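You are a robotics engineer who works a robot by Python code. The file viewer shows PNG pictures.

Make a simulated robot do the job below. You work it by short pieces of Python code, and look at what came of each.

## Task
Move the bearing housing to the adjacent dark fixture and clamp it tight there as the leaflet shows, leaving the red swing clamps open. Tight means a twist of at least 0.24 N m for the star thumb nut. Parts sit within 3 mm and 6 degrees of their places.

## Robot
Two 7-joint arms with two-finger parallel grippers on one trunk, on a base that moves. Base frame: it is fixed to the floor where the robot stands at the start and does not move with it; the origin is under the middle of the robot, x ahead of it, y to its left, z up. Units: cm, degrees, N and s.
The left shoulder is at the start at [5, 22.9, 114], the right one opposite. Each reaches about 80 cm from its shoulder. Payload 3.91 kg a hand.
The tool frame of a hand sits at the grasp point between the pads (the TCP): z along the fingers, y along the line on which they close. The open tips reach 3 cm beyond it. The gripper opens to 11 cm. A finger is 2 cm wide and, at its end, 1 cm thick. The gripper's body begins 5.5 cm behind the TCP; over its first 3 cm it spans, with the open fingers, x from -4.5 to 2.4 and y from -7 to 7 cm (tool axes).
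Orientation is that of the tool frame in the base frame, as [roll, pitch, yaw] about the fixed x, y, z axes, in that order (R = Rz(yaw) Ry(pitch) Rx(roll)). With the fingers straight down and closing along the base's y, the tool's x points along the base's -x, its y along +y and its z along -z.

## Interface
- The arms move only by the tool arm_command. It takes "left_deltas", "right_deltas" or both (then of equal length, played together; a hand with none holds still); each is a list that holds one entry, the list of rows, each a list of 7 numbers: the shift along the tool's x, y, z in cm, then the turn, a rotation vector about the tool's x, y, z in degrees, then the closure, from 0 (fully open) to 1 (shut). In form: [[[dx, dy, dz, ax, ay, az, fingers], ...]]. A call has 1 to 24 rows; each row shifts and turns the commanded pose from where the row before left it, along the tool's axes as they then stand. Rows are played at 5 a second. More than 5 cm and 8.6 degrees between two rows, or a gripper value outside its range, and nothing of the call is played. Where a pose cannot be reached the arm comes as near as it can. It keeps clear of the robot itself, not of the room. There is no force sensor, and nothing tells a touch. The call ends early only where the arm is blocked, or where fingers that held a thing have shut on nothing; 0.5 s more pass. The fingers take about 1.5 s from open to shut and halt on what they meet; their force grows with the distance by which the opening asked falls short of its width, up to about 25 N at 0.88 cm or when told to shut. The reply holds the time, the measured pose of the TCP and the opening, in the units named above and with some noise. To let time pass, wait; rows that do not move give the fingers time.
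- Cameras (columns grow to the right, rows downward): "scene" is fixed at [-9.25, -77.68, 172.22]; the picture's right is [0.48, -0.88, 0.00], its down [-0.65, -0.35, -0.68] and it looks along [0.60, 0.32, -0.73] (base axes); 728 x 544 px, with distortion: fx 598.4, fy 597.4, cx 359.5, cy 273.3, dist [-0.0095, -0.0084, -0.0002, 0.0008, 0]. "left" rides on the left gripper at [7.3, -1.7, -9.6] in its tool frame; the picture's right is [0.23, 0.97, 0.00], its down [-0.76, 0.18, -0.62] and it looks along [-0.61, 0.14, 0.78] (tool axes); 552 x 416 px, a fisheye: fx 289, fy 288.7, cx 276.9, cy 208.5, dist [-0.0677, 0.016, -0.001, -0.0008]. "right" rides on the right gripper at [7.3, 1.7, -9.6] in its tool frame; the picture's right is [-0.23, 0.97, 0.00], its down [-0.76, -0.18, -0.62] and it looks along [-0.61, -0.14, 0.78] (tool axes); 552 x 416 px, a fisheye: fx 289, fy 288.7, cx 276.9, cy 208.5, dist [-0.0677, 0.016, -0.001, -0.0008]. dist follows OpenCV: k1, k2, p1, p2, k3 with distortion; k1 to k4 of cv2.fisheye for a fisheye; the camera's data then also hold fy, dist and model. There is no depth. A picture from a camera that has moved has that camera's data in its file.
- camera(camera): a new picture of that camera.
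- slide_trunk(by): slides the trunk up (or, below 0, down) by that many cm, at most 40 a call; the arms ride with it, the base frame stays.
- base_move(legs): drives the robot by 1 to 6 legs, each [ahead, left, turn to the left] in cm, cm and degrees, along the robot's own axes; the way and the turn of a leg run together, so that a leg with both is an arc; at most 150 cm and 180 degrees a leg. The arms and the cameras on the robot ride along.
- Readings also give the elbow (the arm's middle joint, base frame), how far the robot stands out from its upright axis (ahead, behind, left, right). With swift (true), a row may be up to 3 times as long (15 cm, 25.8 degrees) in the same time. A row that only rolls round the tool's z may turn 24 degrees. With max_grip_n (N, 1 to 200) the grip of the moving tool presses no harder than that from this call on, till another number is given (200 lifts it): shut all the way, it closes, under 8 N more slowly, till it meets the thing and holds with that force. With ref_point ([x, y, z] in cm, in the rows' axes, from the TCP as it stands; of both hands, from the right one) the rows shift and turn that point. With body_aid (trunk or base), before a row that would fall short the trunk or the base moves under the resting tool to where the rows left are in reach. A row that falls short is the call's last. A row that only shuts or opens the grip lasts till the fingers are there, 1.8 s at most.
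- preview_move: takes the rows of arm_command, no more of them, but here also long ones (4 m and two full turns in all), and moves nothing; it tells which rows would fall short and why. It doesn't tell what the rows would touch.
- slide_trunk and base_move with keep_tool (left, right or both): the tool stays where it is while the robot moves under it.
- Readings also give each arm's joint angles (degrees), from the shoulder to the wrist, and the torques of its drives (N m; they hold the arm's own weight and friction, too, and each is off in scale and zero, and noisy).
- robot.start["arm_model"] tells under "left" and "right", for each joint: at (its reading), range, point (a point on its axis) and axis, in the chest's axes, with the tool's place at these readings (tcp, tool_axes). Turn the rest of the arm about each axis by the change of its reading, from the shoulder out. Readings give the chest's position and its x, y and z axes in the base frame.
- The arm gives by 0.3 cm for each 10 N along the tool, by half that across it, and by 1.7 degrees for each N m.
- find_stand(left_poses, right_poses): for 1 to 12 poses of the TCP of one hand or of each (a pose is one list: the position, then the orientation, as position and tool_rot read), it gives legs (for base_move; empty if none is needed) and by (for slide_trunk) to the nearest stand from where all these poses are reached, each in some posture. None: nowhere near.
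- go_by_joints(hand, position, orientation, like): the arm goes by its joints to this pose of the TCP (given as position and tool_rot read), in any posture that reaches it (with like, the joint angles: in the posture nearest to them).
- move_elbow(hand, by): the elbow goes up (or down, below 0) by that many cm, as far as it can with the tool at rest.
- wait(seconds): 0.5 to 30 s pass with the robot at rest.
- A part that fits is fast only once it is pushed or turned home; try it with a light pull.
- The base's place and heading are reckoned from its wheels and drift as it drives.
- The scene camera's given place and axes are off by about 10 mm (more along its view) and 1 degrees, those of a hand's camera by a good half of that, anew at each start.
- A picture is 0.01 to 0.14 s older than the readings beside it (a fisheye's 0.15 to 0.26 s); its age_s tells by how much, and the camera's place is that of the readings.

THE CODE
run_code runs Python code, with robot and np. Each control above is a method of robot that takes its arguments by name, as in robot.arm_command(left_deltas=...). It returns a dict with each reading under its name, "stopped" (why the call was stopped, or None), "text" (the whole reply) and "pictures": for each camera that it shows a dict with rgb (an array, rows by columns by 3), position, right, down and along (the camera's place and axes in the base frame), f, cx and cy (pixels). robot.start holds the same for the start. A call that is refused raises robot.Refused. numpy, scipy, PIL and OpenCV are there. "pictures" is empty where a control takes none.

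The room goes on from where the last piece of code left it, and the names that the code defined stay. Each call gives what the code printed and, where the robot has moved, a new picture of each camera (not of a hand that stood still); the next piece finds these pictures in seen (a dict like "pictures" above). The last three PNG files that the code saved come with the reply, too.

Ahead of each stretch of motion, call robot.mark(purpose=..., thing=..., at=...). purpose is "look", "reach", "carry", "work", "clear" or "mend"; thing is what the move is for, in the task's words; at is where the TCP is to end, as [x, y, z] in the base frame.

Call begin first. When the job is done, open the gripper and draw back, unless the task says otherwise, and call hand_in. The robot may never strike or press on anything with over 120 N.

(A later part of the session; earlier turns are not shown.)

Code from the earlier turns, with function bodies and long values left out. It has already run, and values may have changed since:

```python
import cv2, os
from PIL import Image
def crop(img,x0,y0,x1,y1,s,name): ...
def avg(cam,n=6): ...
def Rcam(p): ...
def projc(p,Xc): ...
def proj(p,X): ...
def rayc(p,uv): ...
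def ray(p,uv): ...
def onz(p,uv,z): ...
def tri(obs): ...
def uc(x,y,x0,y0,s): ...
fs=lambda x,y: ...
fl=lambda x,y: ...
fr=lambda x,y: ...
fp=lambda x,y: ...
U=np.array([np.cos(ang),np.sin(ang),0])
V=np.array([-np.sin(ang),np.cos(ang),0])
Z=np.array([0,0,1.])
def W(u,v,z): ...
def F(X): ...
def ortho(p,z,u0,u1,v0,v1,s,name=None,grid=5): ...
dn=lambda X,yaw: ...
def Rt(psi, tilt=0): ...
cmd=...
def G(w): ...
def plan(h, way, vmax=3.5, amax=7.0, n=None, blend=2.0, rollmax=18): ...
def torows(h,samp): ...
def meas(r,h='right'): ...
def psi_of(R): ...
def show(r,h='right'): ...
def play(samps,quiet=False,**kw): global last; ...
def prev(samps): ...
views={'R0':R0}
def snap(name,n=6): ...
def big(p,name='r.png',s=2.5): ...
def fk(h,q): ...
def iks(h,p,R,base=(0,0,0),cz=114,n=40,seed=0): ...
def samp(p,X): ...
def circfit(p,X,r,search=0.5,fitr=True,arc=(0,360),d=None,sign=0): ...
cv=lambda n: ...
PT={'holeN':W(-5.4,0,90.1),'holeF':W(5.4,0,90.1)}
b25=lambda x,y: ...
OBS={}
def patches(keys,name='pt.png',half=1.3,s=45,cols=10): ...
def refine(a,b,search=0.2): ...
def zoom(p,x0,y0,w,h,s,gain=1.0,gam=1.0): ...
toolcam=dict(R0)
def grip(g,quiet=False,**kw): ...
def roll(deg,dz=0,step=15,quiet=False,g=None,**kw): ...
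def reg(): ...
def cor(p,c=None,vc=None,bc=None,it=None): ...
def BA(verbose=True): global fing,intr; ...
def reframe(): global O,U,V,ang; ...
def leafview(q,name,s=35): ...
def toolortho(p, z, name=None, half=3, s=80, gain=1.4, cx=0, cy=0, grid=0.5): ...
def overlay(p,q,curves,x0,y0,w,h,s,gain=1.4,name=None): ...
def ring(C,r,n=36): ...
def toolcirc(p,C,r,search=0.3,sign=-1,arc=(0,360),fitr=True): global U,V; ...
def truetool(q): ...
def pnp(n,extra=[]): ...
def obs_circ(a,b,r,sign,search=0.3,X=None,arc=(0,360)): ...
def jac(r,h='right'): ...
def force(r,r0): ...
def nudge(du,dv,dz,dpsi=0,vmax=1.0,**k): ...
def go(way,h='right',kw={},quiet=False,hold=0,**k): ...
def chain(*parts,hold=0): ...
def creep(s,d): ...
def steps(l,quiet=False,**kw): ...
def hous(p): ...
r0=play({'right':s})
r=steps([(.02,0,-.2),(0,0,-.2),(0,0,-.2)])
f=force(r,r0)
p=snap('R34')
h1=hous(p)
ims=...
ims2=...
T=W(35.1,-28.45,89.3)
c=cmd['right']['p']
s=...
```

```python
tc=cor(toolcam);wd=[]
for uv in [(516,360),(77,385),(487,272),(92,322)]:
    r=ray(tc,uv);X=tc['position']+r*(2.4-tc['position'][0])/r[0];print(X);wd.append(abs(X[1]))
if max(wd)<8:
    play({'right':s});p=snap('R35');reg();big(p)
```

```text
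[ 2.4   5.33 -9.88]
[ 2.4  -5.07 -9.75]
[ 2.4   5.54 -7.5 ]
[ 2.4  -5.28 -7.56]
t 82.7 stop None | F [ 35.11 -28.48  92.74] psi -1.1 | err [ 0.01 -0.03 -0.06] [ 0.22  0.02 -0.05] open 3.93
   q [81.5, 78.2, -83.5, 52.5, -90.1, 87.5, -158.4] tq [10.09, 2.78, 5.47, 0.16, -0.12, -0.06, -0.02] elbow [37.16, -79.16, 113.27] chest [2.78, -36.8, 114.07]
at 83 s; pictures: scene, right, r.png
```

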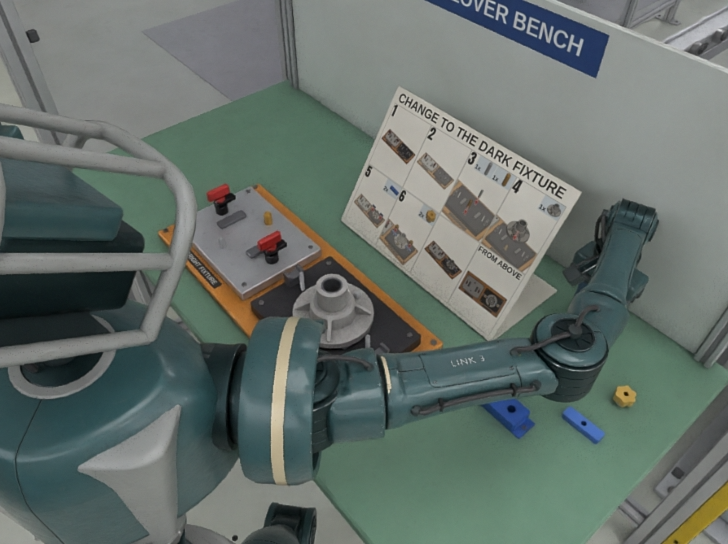

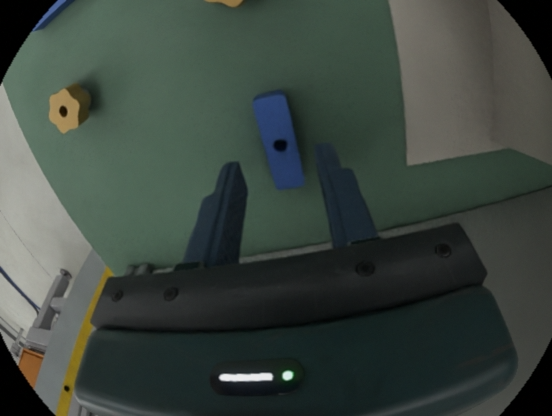

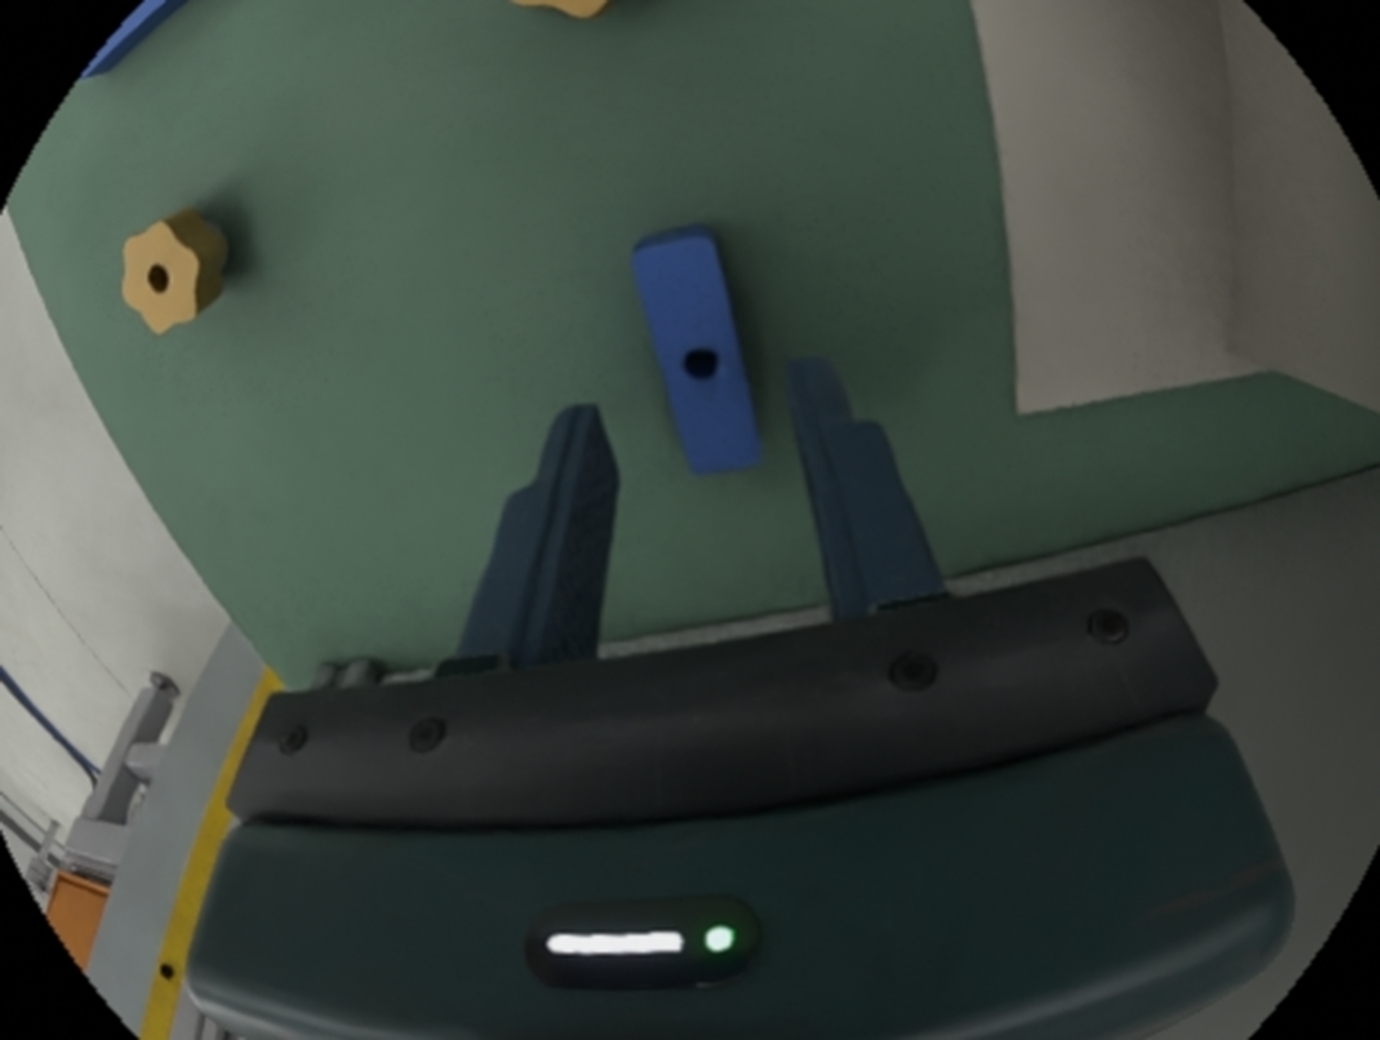

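```python
obs_circ('R35','strap2',.45,1);obs_circ('R35','nut2',.42,1);t,R=pnp('R35')
d=F(PT['strap2'])-F(t+R.apply([0,0,2.2]));print(d)
c=cmd['right'];rf=go([(c['p']+d[0]*U+d[1]*V+(89.25-t[2])*Z,None,G(3.4))],vmax=1.5,hold=1)
p=snap('R36');reg();obs_circ('R36','strap2',.45,1);obs_circ('R36','nut2',.42,1);t,R=pnp('R36');sh=R.inv().apply(PT['strap2']-t);print('hole in tool',sh)
r=grip(1);p=snap('R37');reg();print(toolcirc(p,[sh[0],0,sh[2]],.45,.3,sign=1),force(r,rf))
Image.fromarray(np.hstack([toolortho(views[n],sh[2],half=4,s=80,gain=1.8) for n in ['R36','R37']])).save('o.png')
```

```text
R35 strap2 [ 35.25 -28.19  87.07] 0.43 5.3
R35 nut2 [ 27.48 -41.17  88.49] 0.4 8.4
R35 res [-0.03 -0.08 -0.14  0.08] vc [-0.18 -0.14  0.12 -0.07  0.07 -0.01] 
  true tool [ 35.22 -28.5   92.88] psi -1.06 minus cmd [ 0.12 -0.05  0.08] tilt [-0.04  0.14]
[-0.04  0.07 -3.6 ]
t 83.9 stop None | F [ 35.08 -28.42  88.96] psi -1.0 | err [ 0.02 -0.03 -0.21] [ 0.05 -0.13  0.05] open 3.32
   q [76.3, 77.2, -84.6, 51.4, -87.2, 81.9, -158.8] tq [10.62, 3.95, 5.17, -0.23, -0.06, -0.07, 0.03] elbow [37.08, -79.09, 112.21] chest [2.76, -36.81, 114.08]
R36 strap2 [ 34.86 -28.49  87.07] 0.43 4.3
R36 nut2 [ 27.11 -41.38  88.49] 0.39 8.4
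R36 res [ 0.08  0.07 -0.05  0.04] vc [ 0.2  -0.01  0.17 -0.03 -0.05  0.18] 
  true tool [ 35.4  -28.2   89.14] psi -0.96 minus cmd [ 0.34  0.18 -0.04] tilt [-0.04  0.17]
hole in tool [ 0.22 -0.24  2.06]
t 84.5 stop None | F [ 35.08 -28.42  88.96] psi -1.0 | err [ 0.02 -0.03 -0.21] [ 0.05 -0.13  0.05] open 2.0
   q [76.3, 77.2, -84.6, 51.4, -87.3, 81.8, -158.8] tq [10.76, 4.1, 5.68, -0.4, -0.01, 0.07, -0.03] elbow [37.08, -79.09, 112.21] chest [2.75, -36.81, 114.07]
(array([ 0.1 , -0.03,  2.06]), np.float64(0.44865353710025235), np.float64(3.2727630138397217)) [-0.73 -0.07  1.72]
at 85 s; pictures: scene, right, o.png
```

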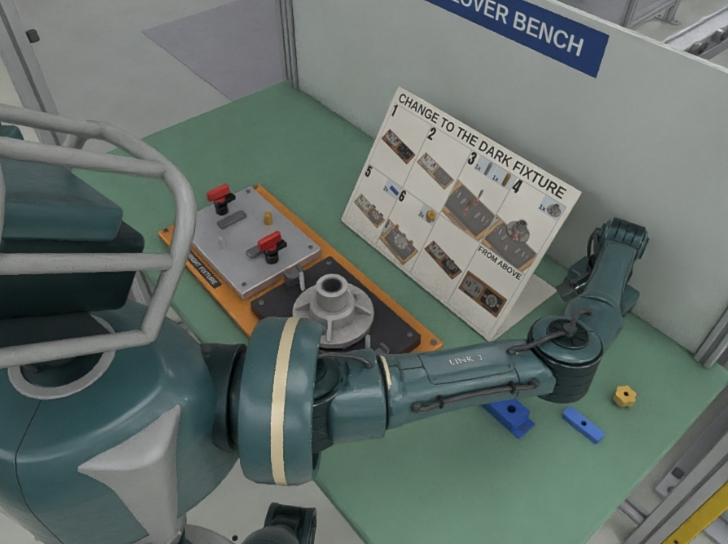

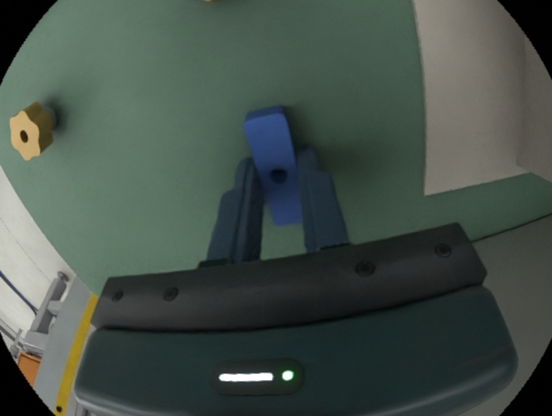

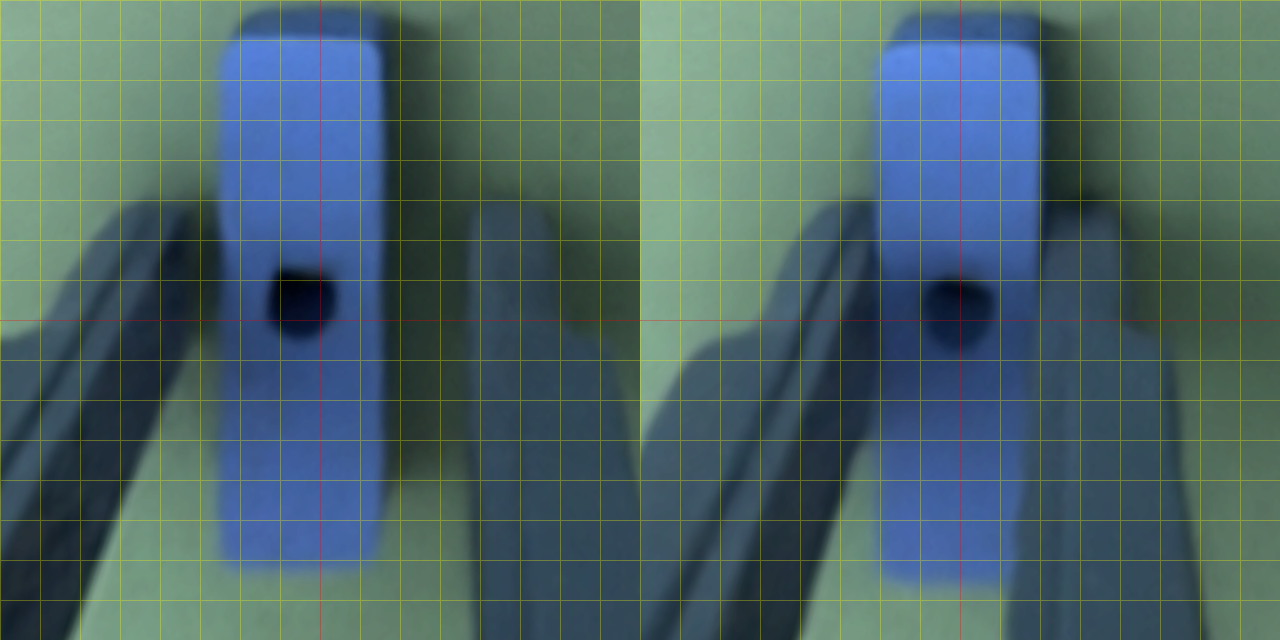

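```python
sL=F(PT['studL']);sR=F(PT['studR'])
T=W(sL[0]-.05,sL[1]-.22-.1,98.5);robot.mark(purpose='carry',thing='blue strap clamp',at=list(T-3.5*Z))
c=cmd['right']['p']
s=creep(chain(([(c+3*Z,None,None),(W(31,-31,97),None,None),(W(19,-29,103),Rt(-15),None),(W(8,-10,106),Rt(-55),None),(W(1,7.5,105),Rt(-87),None),(T,Rt(-90),None)],dict(blend=1.5,amax=8,vmax=4))),[-.4,-.2,0,0])
print(len(s));prev({'right':s});r0=play({'right':s})
p=snap('R38');reg();big(p);print(toolcirc(p,[.22,0,1.88],.45,.2,sign=1))
toolortho(p,1.88,'o.png',half=4,s=80,gain=1.8);
```

```text
24
every row is in reach
t 89.4 stop None | F [-0.03  8.83 97.74] psi -90.0 | err [-0.12  0.09 -0.16] [-0.04 -0.09  0.05] open 1.96
   q [88.2, 44.5, -82.7, 111.5, -89.1, 96.0, 23.3] tq [16.48, 0.1, 7.69, 0.07, -0.09, 0.01, -0.03] elbow [46.88, -63.99, 113.55] chest [2.76, -36.81, 114.05]
(array([ 0.15, -0.02,  1.88]), np.float64(0.42127929368569117), np.float64(3.715778350830078))
at 89 s; pictures: scene, right, r.png, o.png
```

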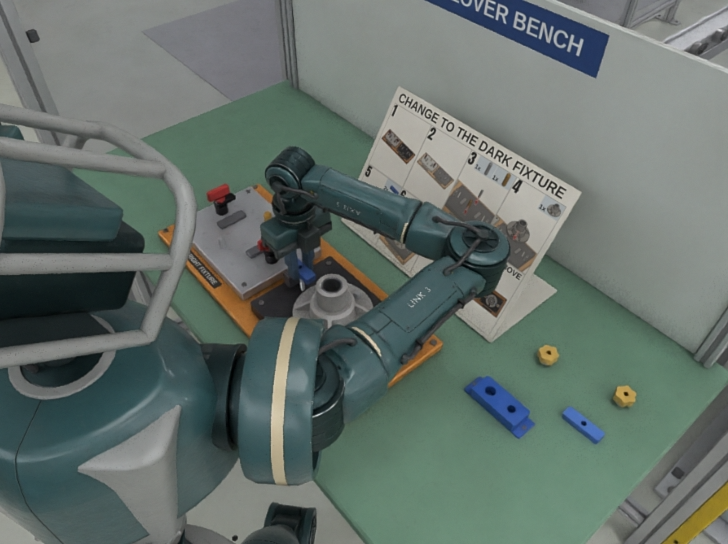

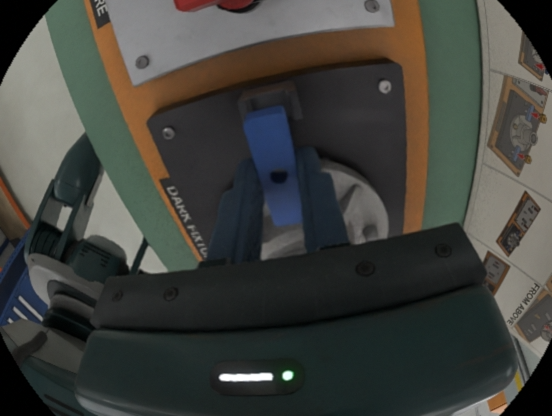

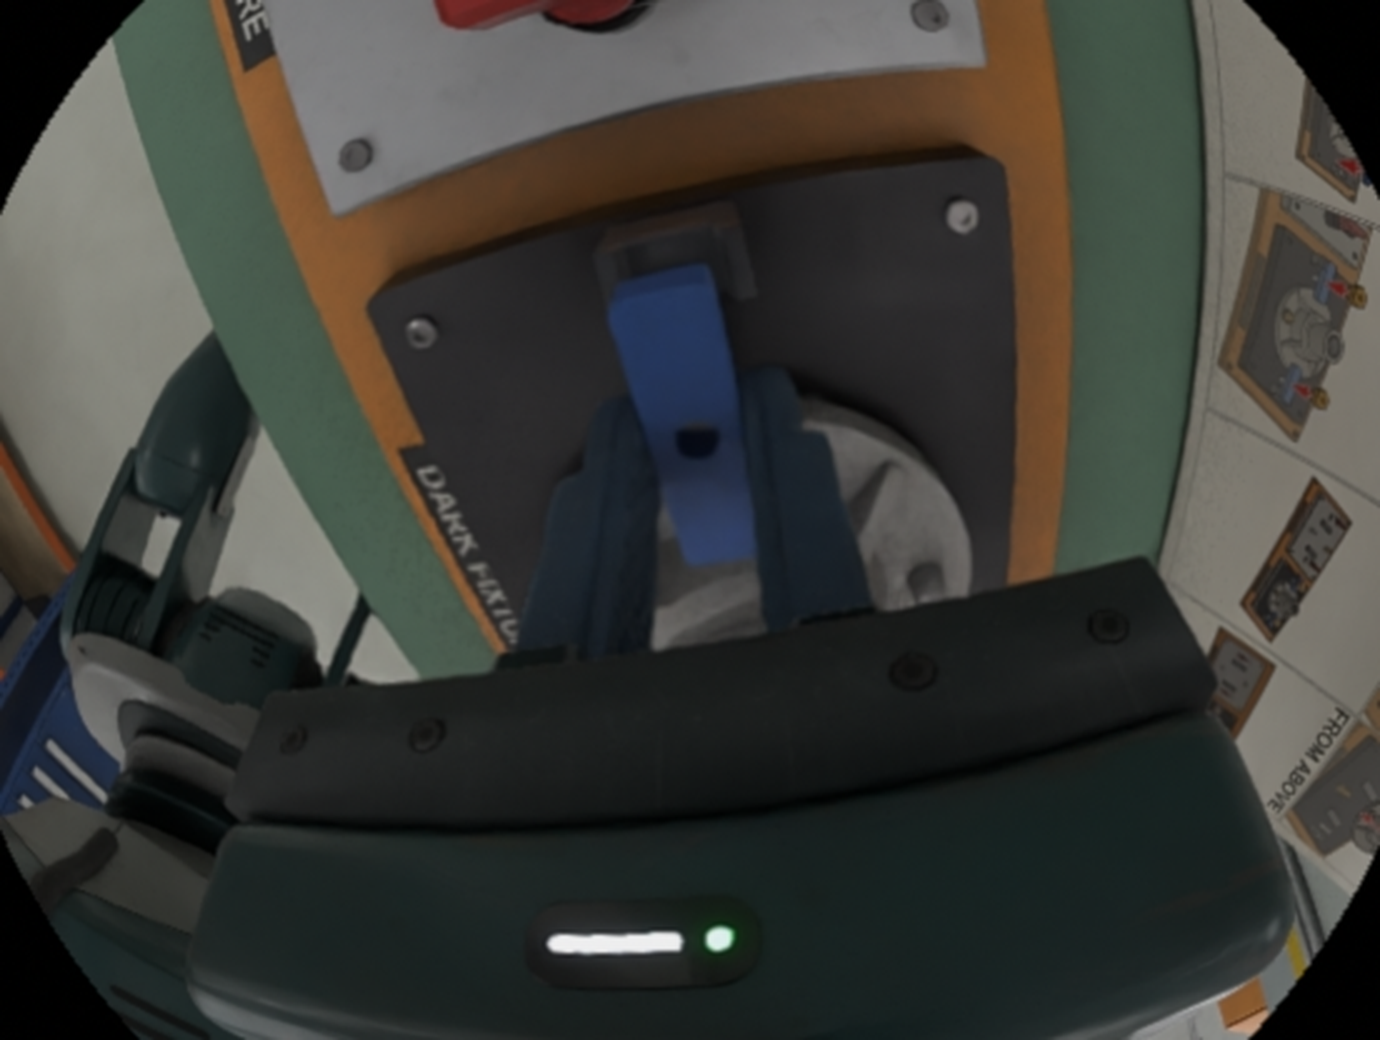

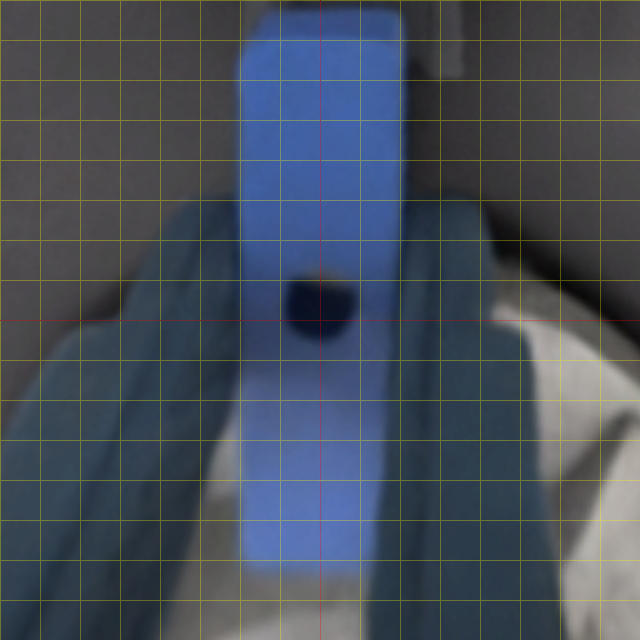

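```python
for k,xy in dict(bNR=(355,155),bFR=(930,15),dNL=(421,332),dFL=(962,216),labL=(397,449)).items(): OBS[('R38',k)]=b25(*xy)
t,R=pnp('R38');e=F(t+R.apply([.2,0,3.0]))-sL;print(e)
```

```text
R38 res [-0.18 -0.29  0.16 -0.1  -0.07  0.04 -0.39  0.17  0.46  0.13] vc [-0.08  0.07 -0.05  0.03  0.01 -0.01] 
  true tool [ 0.04  8.78 97.69] psi -89.96 minus cmd [-0.04  0.04 -0.21] tilt [0.15 0.17]
[-0.09 -0.07  0.4 ]
at 89 s; pictures: none, as the robot has not moved
```

```python
r=steps([(.07,.04,-.12),(0,0,-.18),(0,0,-.2),(0,0,-.2),(0,0,-.2)]);f=force(r,r0);print(f)
p=snap('R39');reg()
if f[2]>-5:
    r=nudge(0,0,-1.6,vmax=.5);f=force(r,r0);print(f)
p=snap('R40');reg();big(p)
Image.fromarray(np.hstack([toolortho(views[n],1.88,half=4,s=80,gain=1.8) for n in ['R39','R40']])).save('o.png')
```

```text
t 90.7 stop None | F [ 0.13  8.84 96.98] psi -90.0 | err [-0.03  0.05 -0.02] [-0.04 -0.09  0.05] open 1.96
   q [87.3, 44.5, -83.2, 111.1, -90.2, 95.2, 22.9] tq [16.15, 0.2, 7.69, 0.03, -0.25, -0.16, 0.02] elbow [46.61, -64.11, 113.12] chest [2.76, -36.81, 114.05]
[ 0.38  1.08 -0.89]
t 92.2 stop None | F [ 0.26  8.9  95.37] psi -90.0 | err [ 0.11  0.12 -0.03] [-0.13 -0.06  0.05] open 1.96
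   q [85.7, 44.5, -84.1, 111.1, -91.9, 93.8, 22.7] tq [16.15, 0.99, 7.84, -0.69, -0.6, -0.38, -0.03] elbow [46.75, -64.26, 112.67] chest [2.73, -36.82, 114.05]
[ 1.94  2.75 -1.71]
at 92 s; pictures: scene, right, r.png, o.png
```

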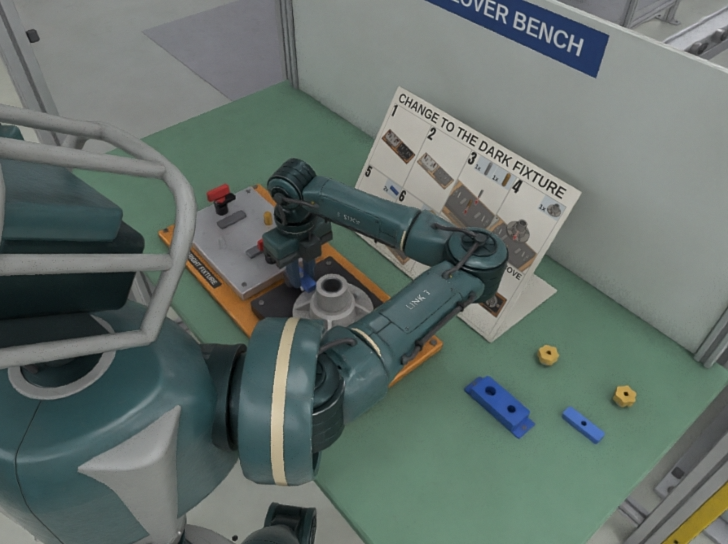

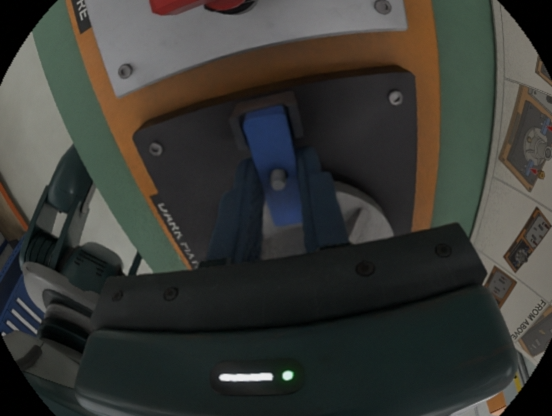

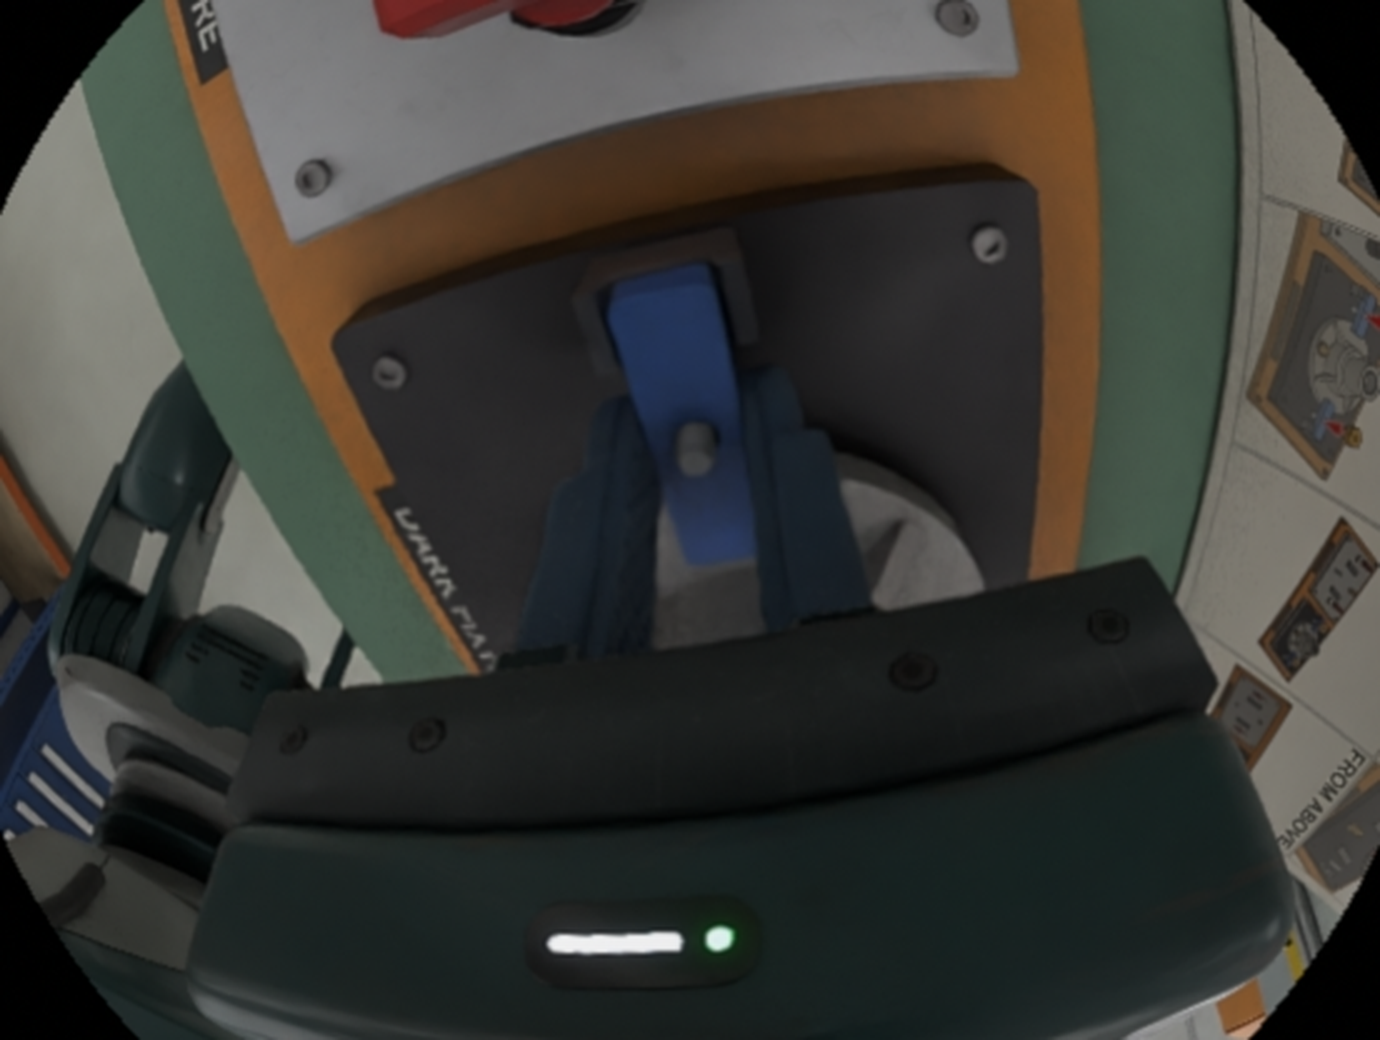

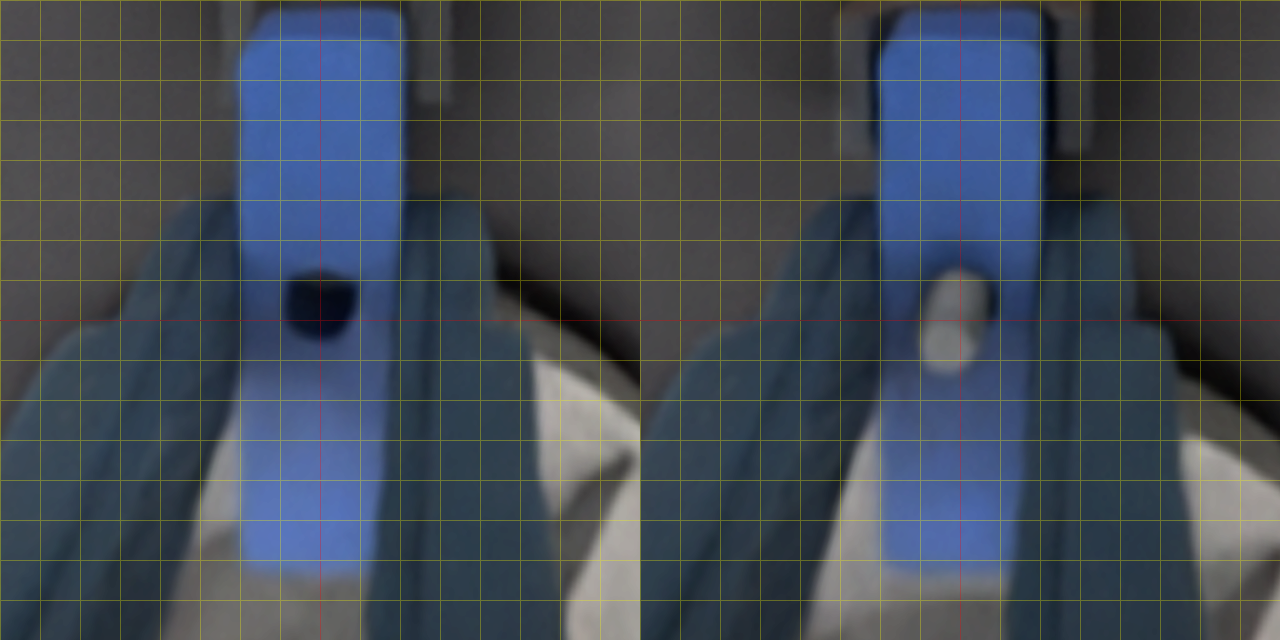

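```python
r=steps([(-.04,-.05,-.25),(0,0,-.2),(0,0,-.15)]);f=force(r,r0);print(f)
p=snap('R41');reg()
assert f[2]<-3
robot.mark(purpose='clear',thing='blue strap clamp',at=list(cmd['right']['p']+6*Z))
c=cmd['right'];play({'right':[(c['p']+.2*Z,c['R'],G(3.8))]*3},quiet=True);snap('R42');reg()
T=W(18.6,-40.15,89.35);robot.mark(purpose='reach',thing='second blue strap clamp',at=list(T))
c=cmd['right']['p']
s=chain(([(c+4*Z,None,None),(W(2,8,104),None,None),(W(9,-8,105),None,None),(W(17.5,-37,97),None,None),(T+3.5*Z,Rt(-88.6),None),(T+.6*Z,None,G(3.5))],dict(blend=1.5,amax=8,vmax=4)))
s=creep(s,[-.4,-.2,0,0]);print(len(s));prev({'right':s});rf=play({'right':s})
p=snap('R43');reg();big(p);obs_circ('R43','strap1',.45,1,.4);obs_circ('R43','nut2',.42,1,.4);t,R=pnp('R43');sh=R.inv().apply(PT['strap1']-t);print('hole in tool',sh)
Image.fromarray(np.hstack([toolortho(views['R42'],1.88,half=4,s=80,gain=1.8),toolortho(p,sh[2],half=4,s=80,gain=1.8)])).save('o.png')
```

```text
t 92.9 stop None | F [ 0.14  8.79 94.98] psi -90.0 | err [0.02 0.05 0.18] [-0.04 -0.09  0.05] open 1.96
   q [85.2, 44.6, -84.3, 111.2, -92.5, 93.3, 22.8] tq [13.5, -0.03, 5.8, -0.09, -0.22, -0.04, -0.04] elbow [46.87, -64.14, 112.38] chest [2.73, -36.81, 114.06]
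[ 0.37  0.58 -7.23]
23
every row is in reach
t 98.3 stop None | F [ 18.47 -39.95  89.12] psi -88.6 | err [-0.13  0.2  -0.23] [ 0.15 -0.16  0.05] open 3.46
   q [87.8, 117.0, -99.4, 96.7, -90.2, 78.4, -65.5] tq [0.23, 0.89, 7.41, 0.3, -0.04, -0.01, 0.04] elbow [17.36, -86.54, 114.01] chest [2.72, -37.0, 113.9]
R43 strap1 [ 18.49 -40.1   87.11] 0.44 5.4
R43 nut2 [ 27.25 -41.6   88.49] 0.42 7.3
R43 res [ 0.09  0.02 -0.04 -0.04] vc [ 0.1  -0.06 -0.06 -0.   -0.02  0.14] 
  true tool [ 18.74 -39.96  89.1 ] psi -88.48 minus cmd [ 0.14  0.19 -0.25] tilt [0.15 0.2 ]
hole in tool [-0.13 -0.11  1.99]
at 98 s; pictures: scene, right, r.png, o.png
```

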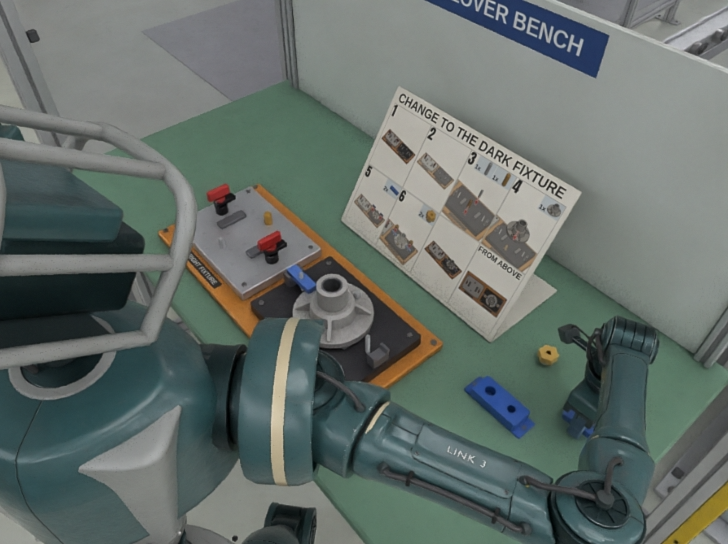

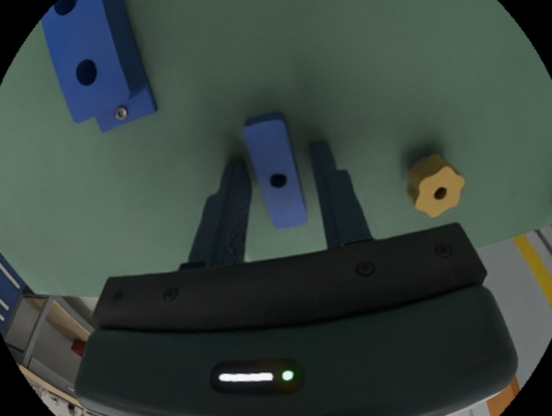

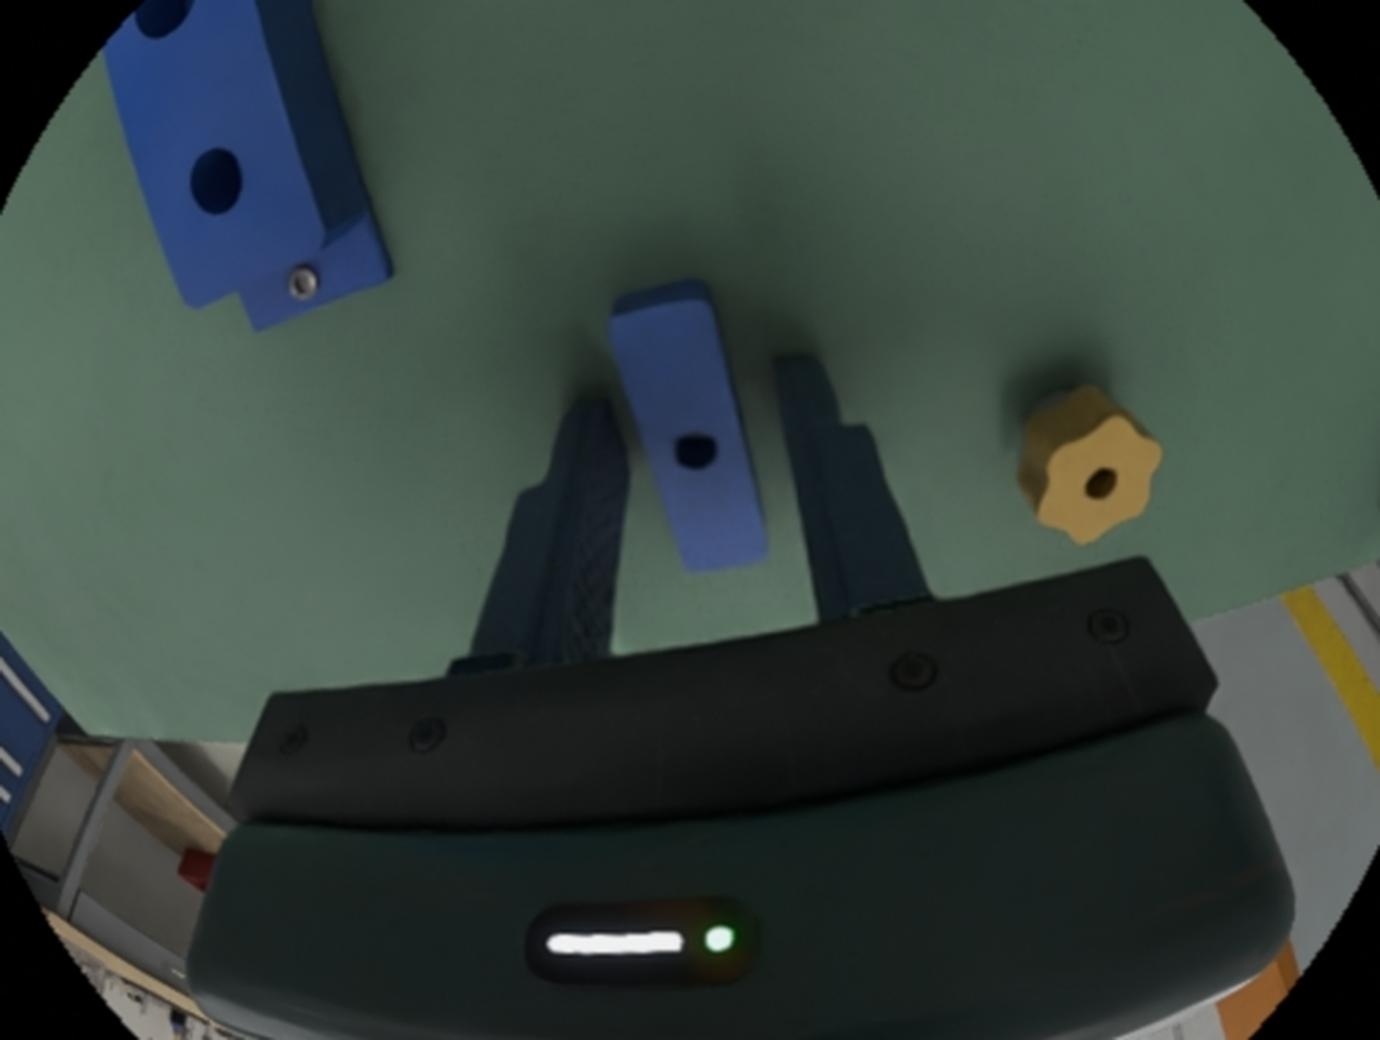

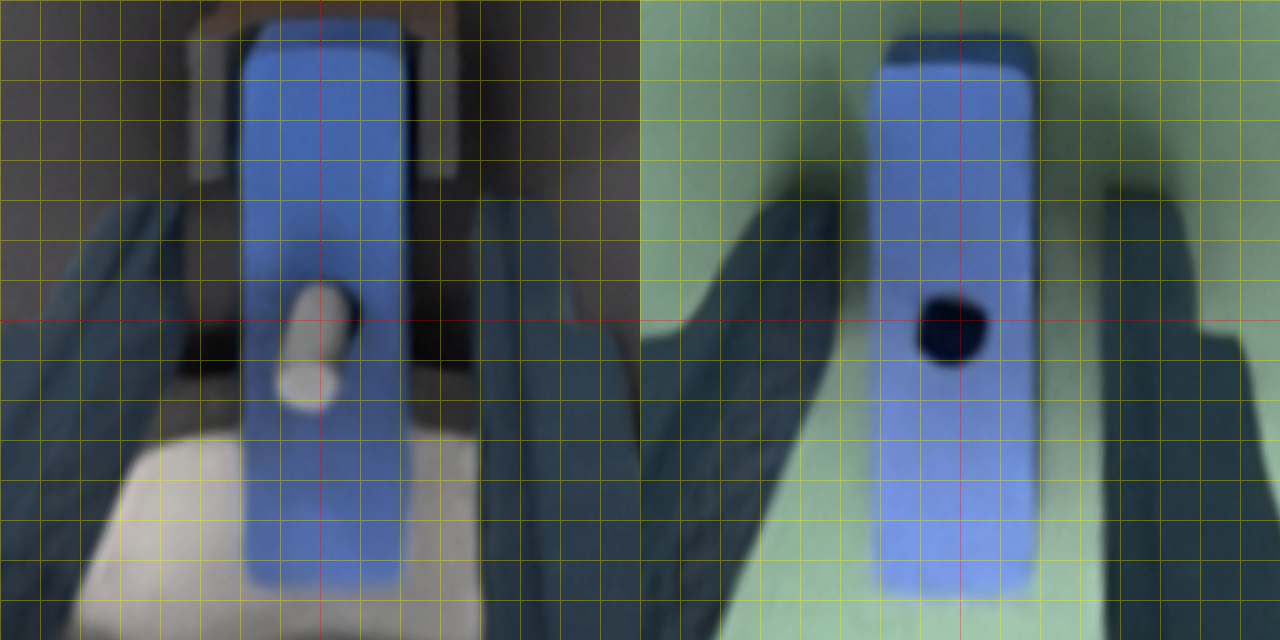

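```python
r=grip(1);p=snap('R44');reg();hh=toolcirc(p,[sh[0],0,sh[2]],.45,.3,sign=1)[0];print(hh)
T=W(sR[0],sR[1]-hh[0]-.07,98.6);robot.mark(purpose='carry',thing='second blue strap clamp',at=list(T-3.5*Z))
c=cmd['right']['p']
s=creep(chain(([(c+4*Z,None,None),(W(13,-30,99),None,None),(W(2,-12.5,102),Rt(-90),None),(T,Rt(-90),None)],dict(blend=1.5,amax=8,vmax=4))),[-.4,-.2,0,0])
print(len(s));prev({'right':s});r0=play({'right':s})
p=snap('R45');reg();big(p);print(toolcirc(p,hh,.45,.2,sign=1))
toolortho(p,hh[2],'o.png',half=4,s=80,gain=1.8);
```

```text
t 99.1 stop None | F [ 18.46 -39.96  89.12] psi -88.6 | err [-0.14  0.19 -0.23] [ 0.15 -0.16  0.05] open 1.99
   q [87.8, 117.0, -99.4, 96.7, -90.2, 78.4, -65.5] tq [0.04, 0.3, 7.42, -0.03, -0.1, -0.01, -0.01] elbow [17.36, -86.54, 114.01] chest [2.72, -37.0, 113.9]
[-0.14 -0.    1.99]
17
every row is in reach
t 102.6 stop None | F [-0.02 -8.97 97.89] psi -90.2 | err [-0.19  0.13 -0.11] [ 0.28 -0.11 -0.15] open 1.99
   q [84.2, 81.1, -77.5, 139.1, -85.5, 94.8, 14.6] tq [7.67, 0.89, 5.39, -0.19, -0.15, -0.13, 0.06] elbow [36.19, -80.26, 113.99] chest [2.92, -36.99, 114.23]
(array([-0.17, -0.01,  1.99]), np.float64(0.41312551292076066), np.float64(3.8473618030548096))
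at 103 s; pictures: scene, right, r.png, o.png
```

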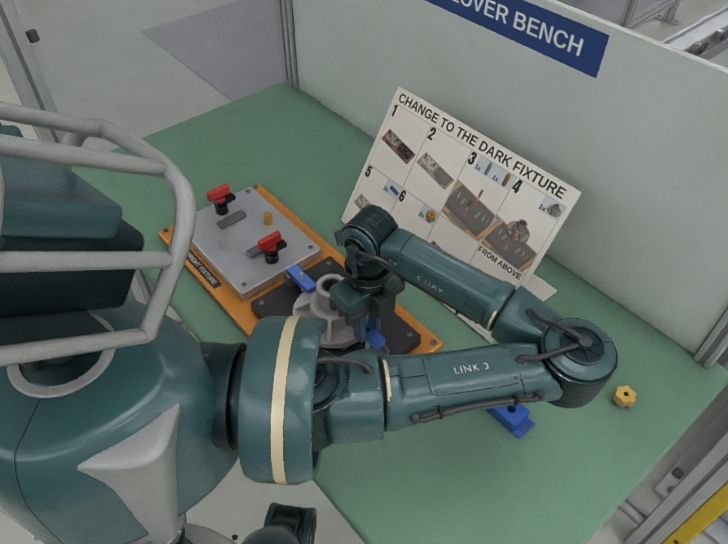

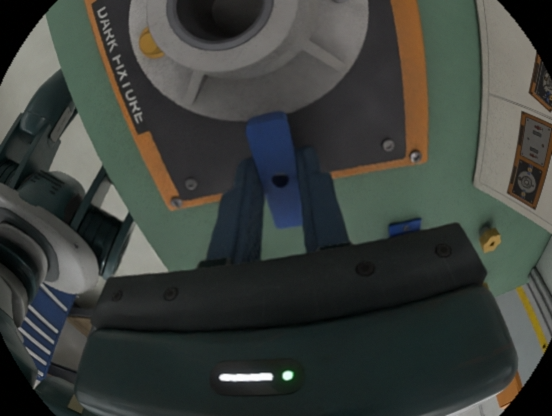

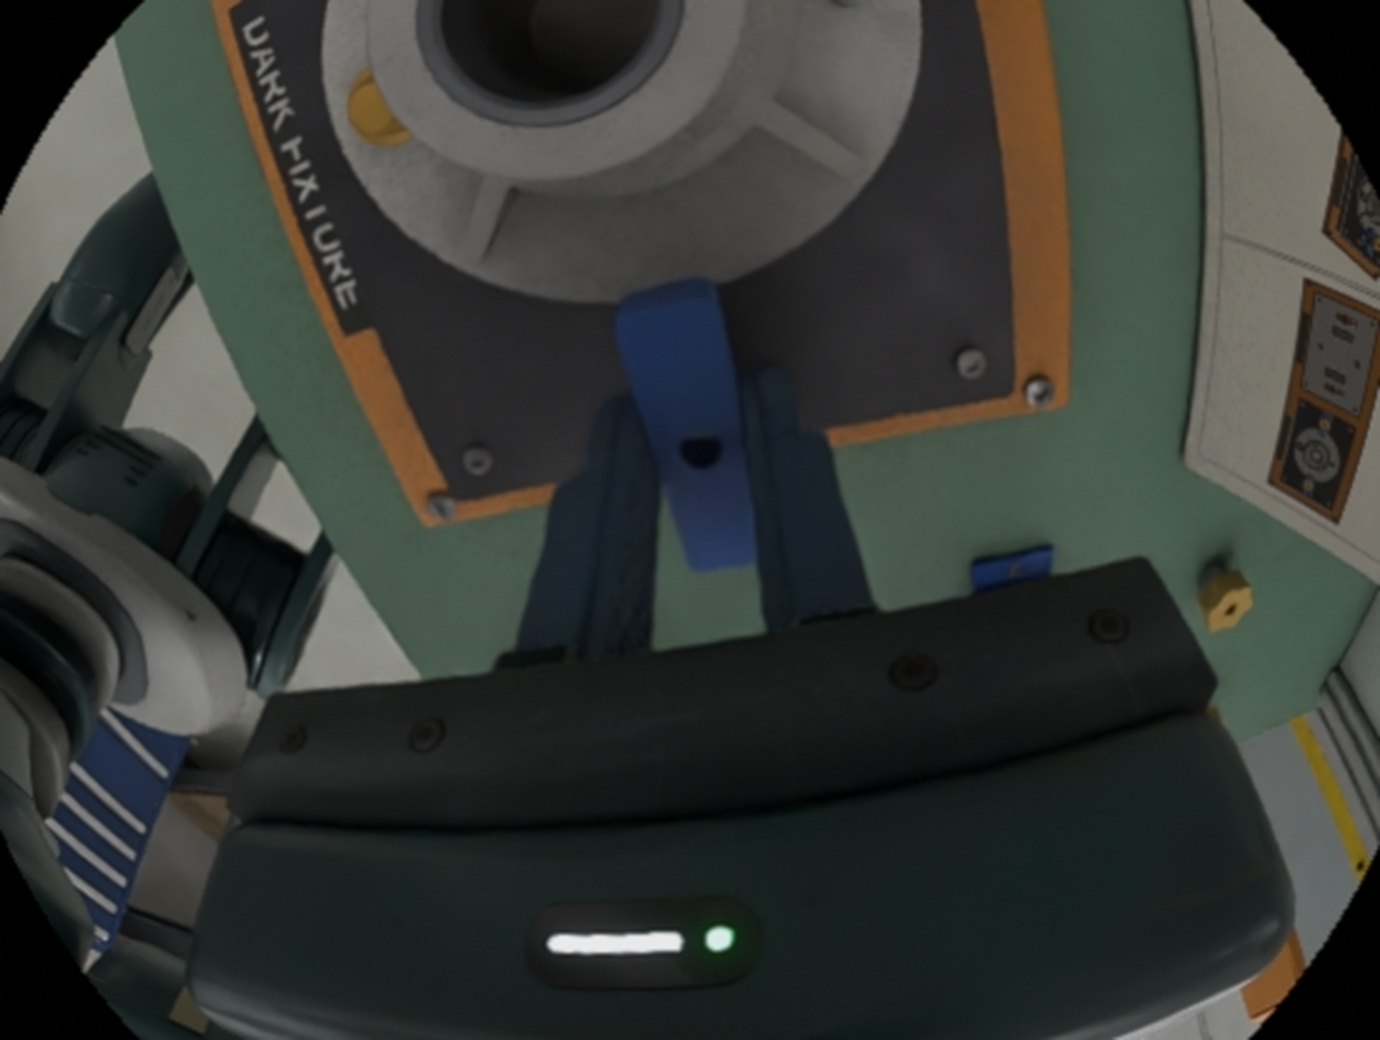

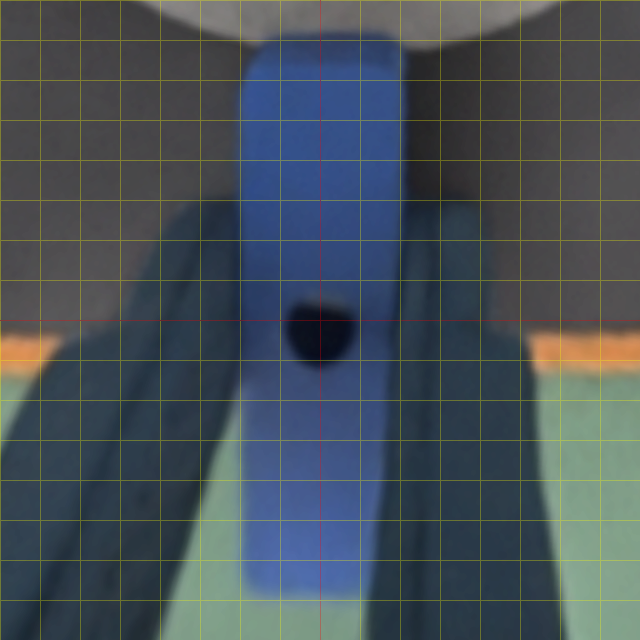

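```python
for k,xy in dict(dNR=(477,461),dFR=(970,363),oFR=(1038,391),oNR=(441,505),labR=(344,337),nut1=(1231,609)).items(): OBS[('R45',k)]=b25(*xy)
t,R=pnp('R45');e=F(t+R.apply([-.15,0,3.1]))-sR;print(e)
assert np.hypot(*e[:2])<.25
r=steps([(-.7*e[0],-.85*e[1],-.15),(0,0,-.2),(0,0,-.2),(0,0,-.2),(0,0,-.2)]);f=force(r,r0);print(f)
p=snap('R46');reg()
if f[2]>-5:
    r=nudge(0,0,-1.6,vmax=.5);f=force(r,r0);print(f)
p=snap('R47');reg();big(p)
Image.fromarray(np.hstack([toolortho(views[n],1.99,half=4,s=80,gain=1.8) for n in ['R46','R47']])).save('o.png')
```

```text
R45 res [-0.11 -0.01 -0.09 -0.12  0.13 -0.19 -0.3   0.32  0.48 -0.11 -0.08  0.18] vc [ 0.04  0.04 -0.06 -0.05 -0.01 -0.13] 
  true tool [ 0.18 -8.95 97.77] psi -90.31 minus cmd [ 0.02  0.15 -0.23] tilt [0.03 0.38]
[0.02 0.1  0.37]
t 104.1 stop None | F [ 0.11 -9.21 96.94] psi -90.2 | err [-0.04 -0.03 -0.11] [ 0.28 -0.11 -0.15] open 1.99
   q [82.8, 81.5, -78.4, 139.3, -87.3, 93.4, 14.3] tq [7.43, 1.87, 5.44, -0.2, -0.18, -0.16, -0.01] elbow [35.6, -80.23, 113.78] chest [2.91, -36.99, 114.23]
[ 0.23 -0.05 -0.22]
t 105.6 stop None | F [ 0.12 -9.12 95.47] psi -90.2 | err [-0.03  0.06  0.02] [ 0.32 -0.02 -0.15] open 1.99
   q [80.5, 81.6, -79.9, 139.1, -90.3, 91.2, 14.0] tq [8.24, 1.22, 6.03, -0.56, -0.33, 0.02, 0.0] elbow [35.64, -80.73, 114.0] chest [2.89, -36.98, 114.23]
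[ 1.16 -0.54  2.37]
at 106 s; pictures: scene, right, r.png, o.png
```

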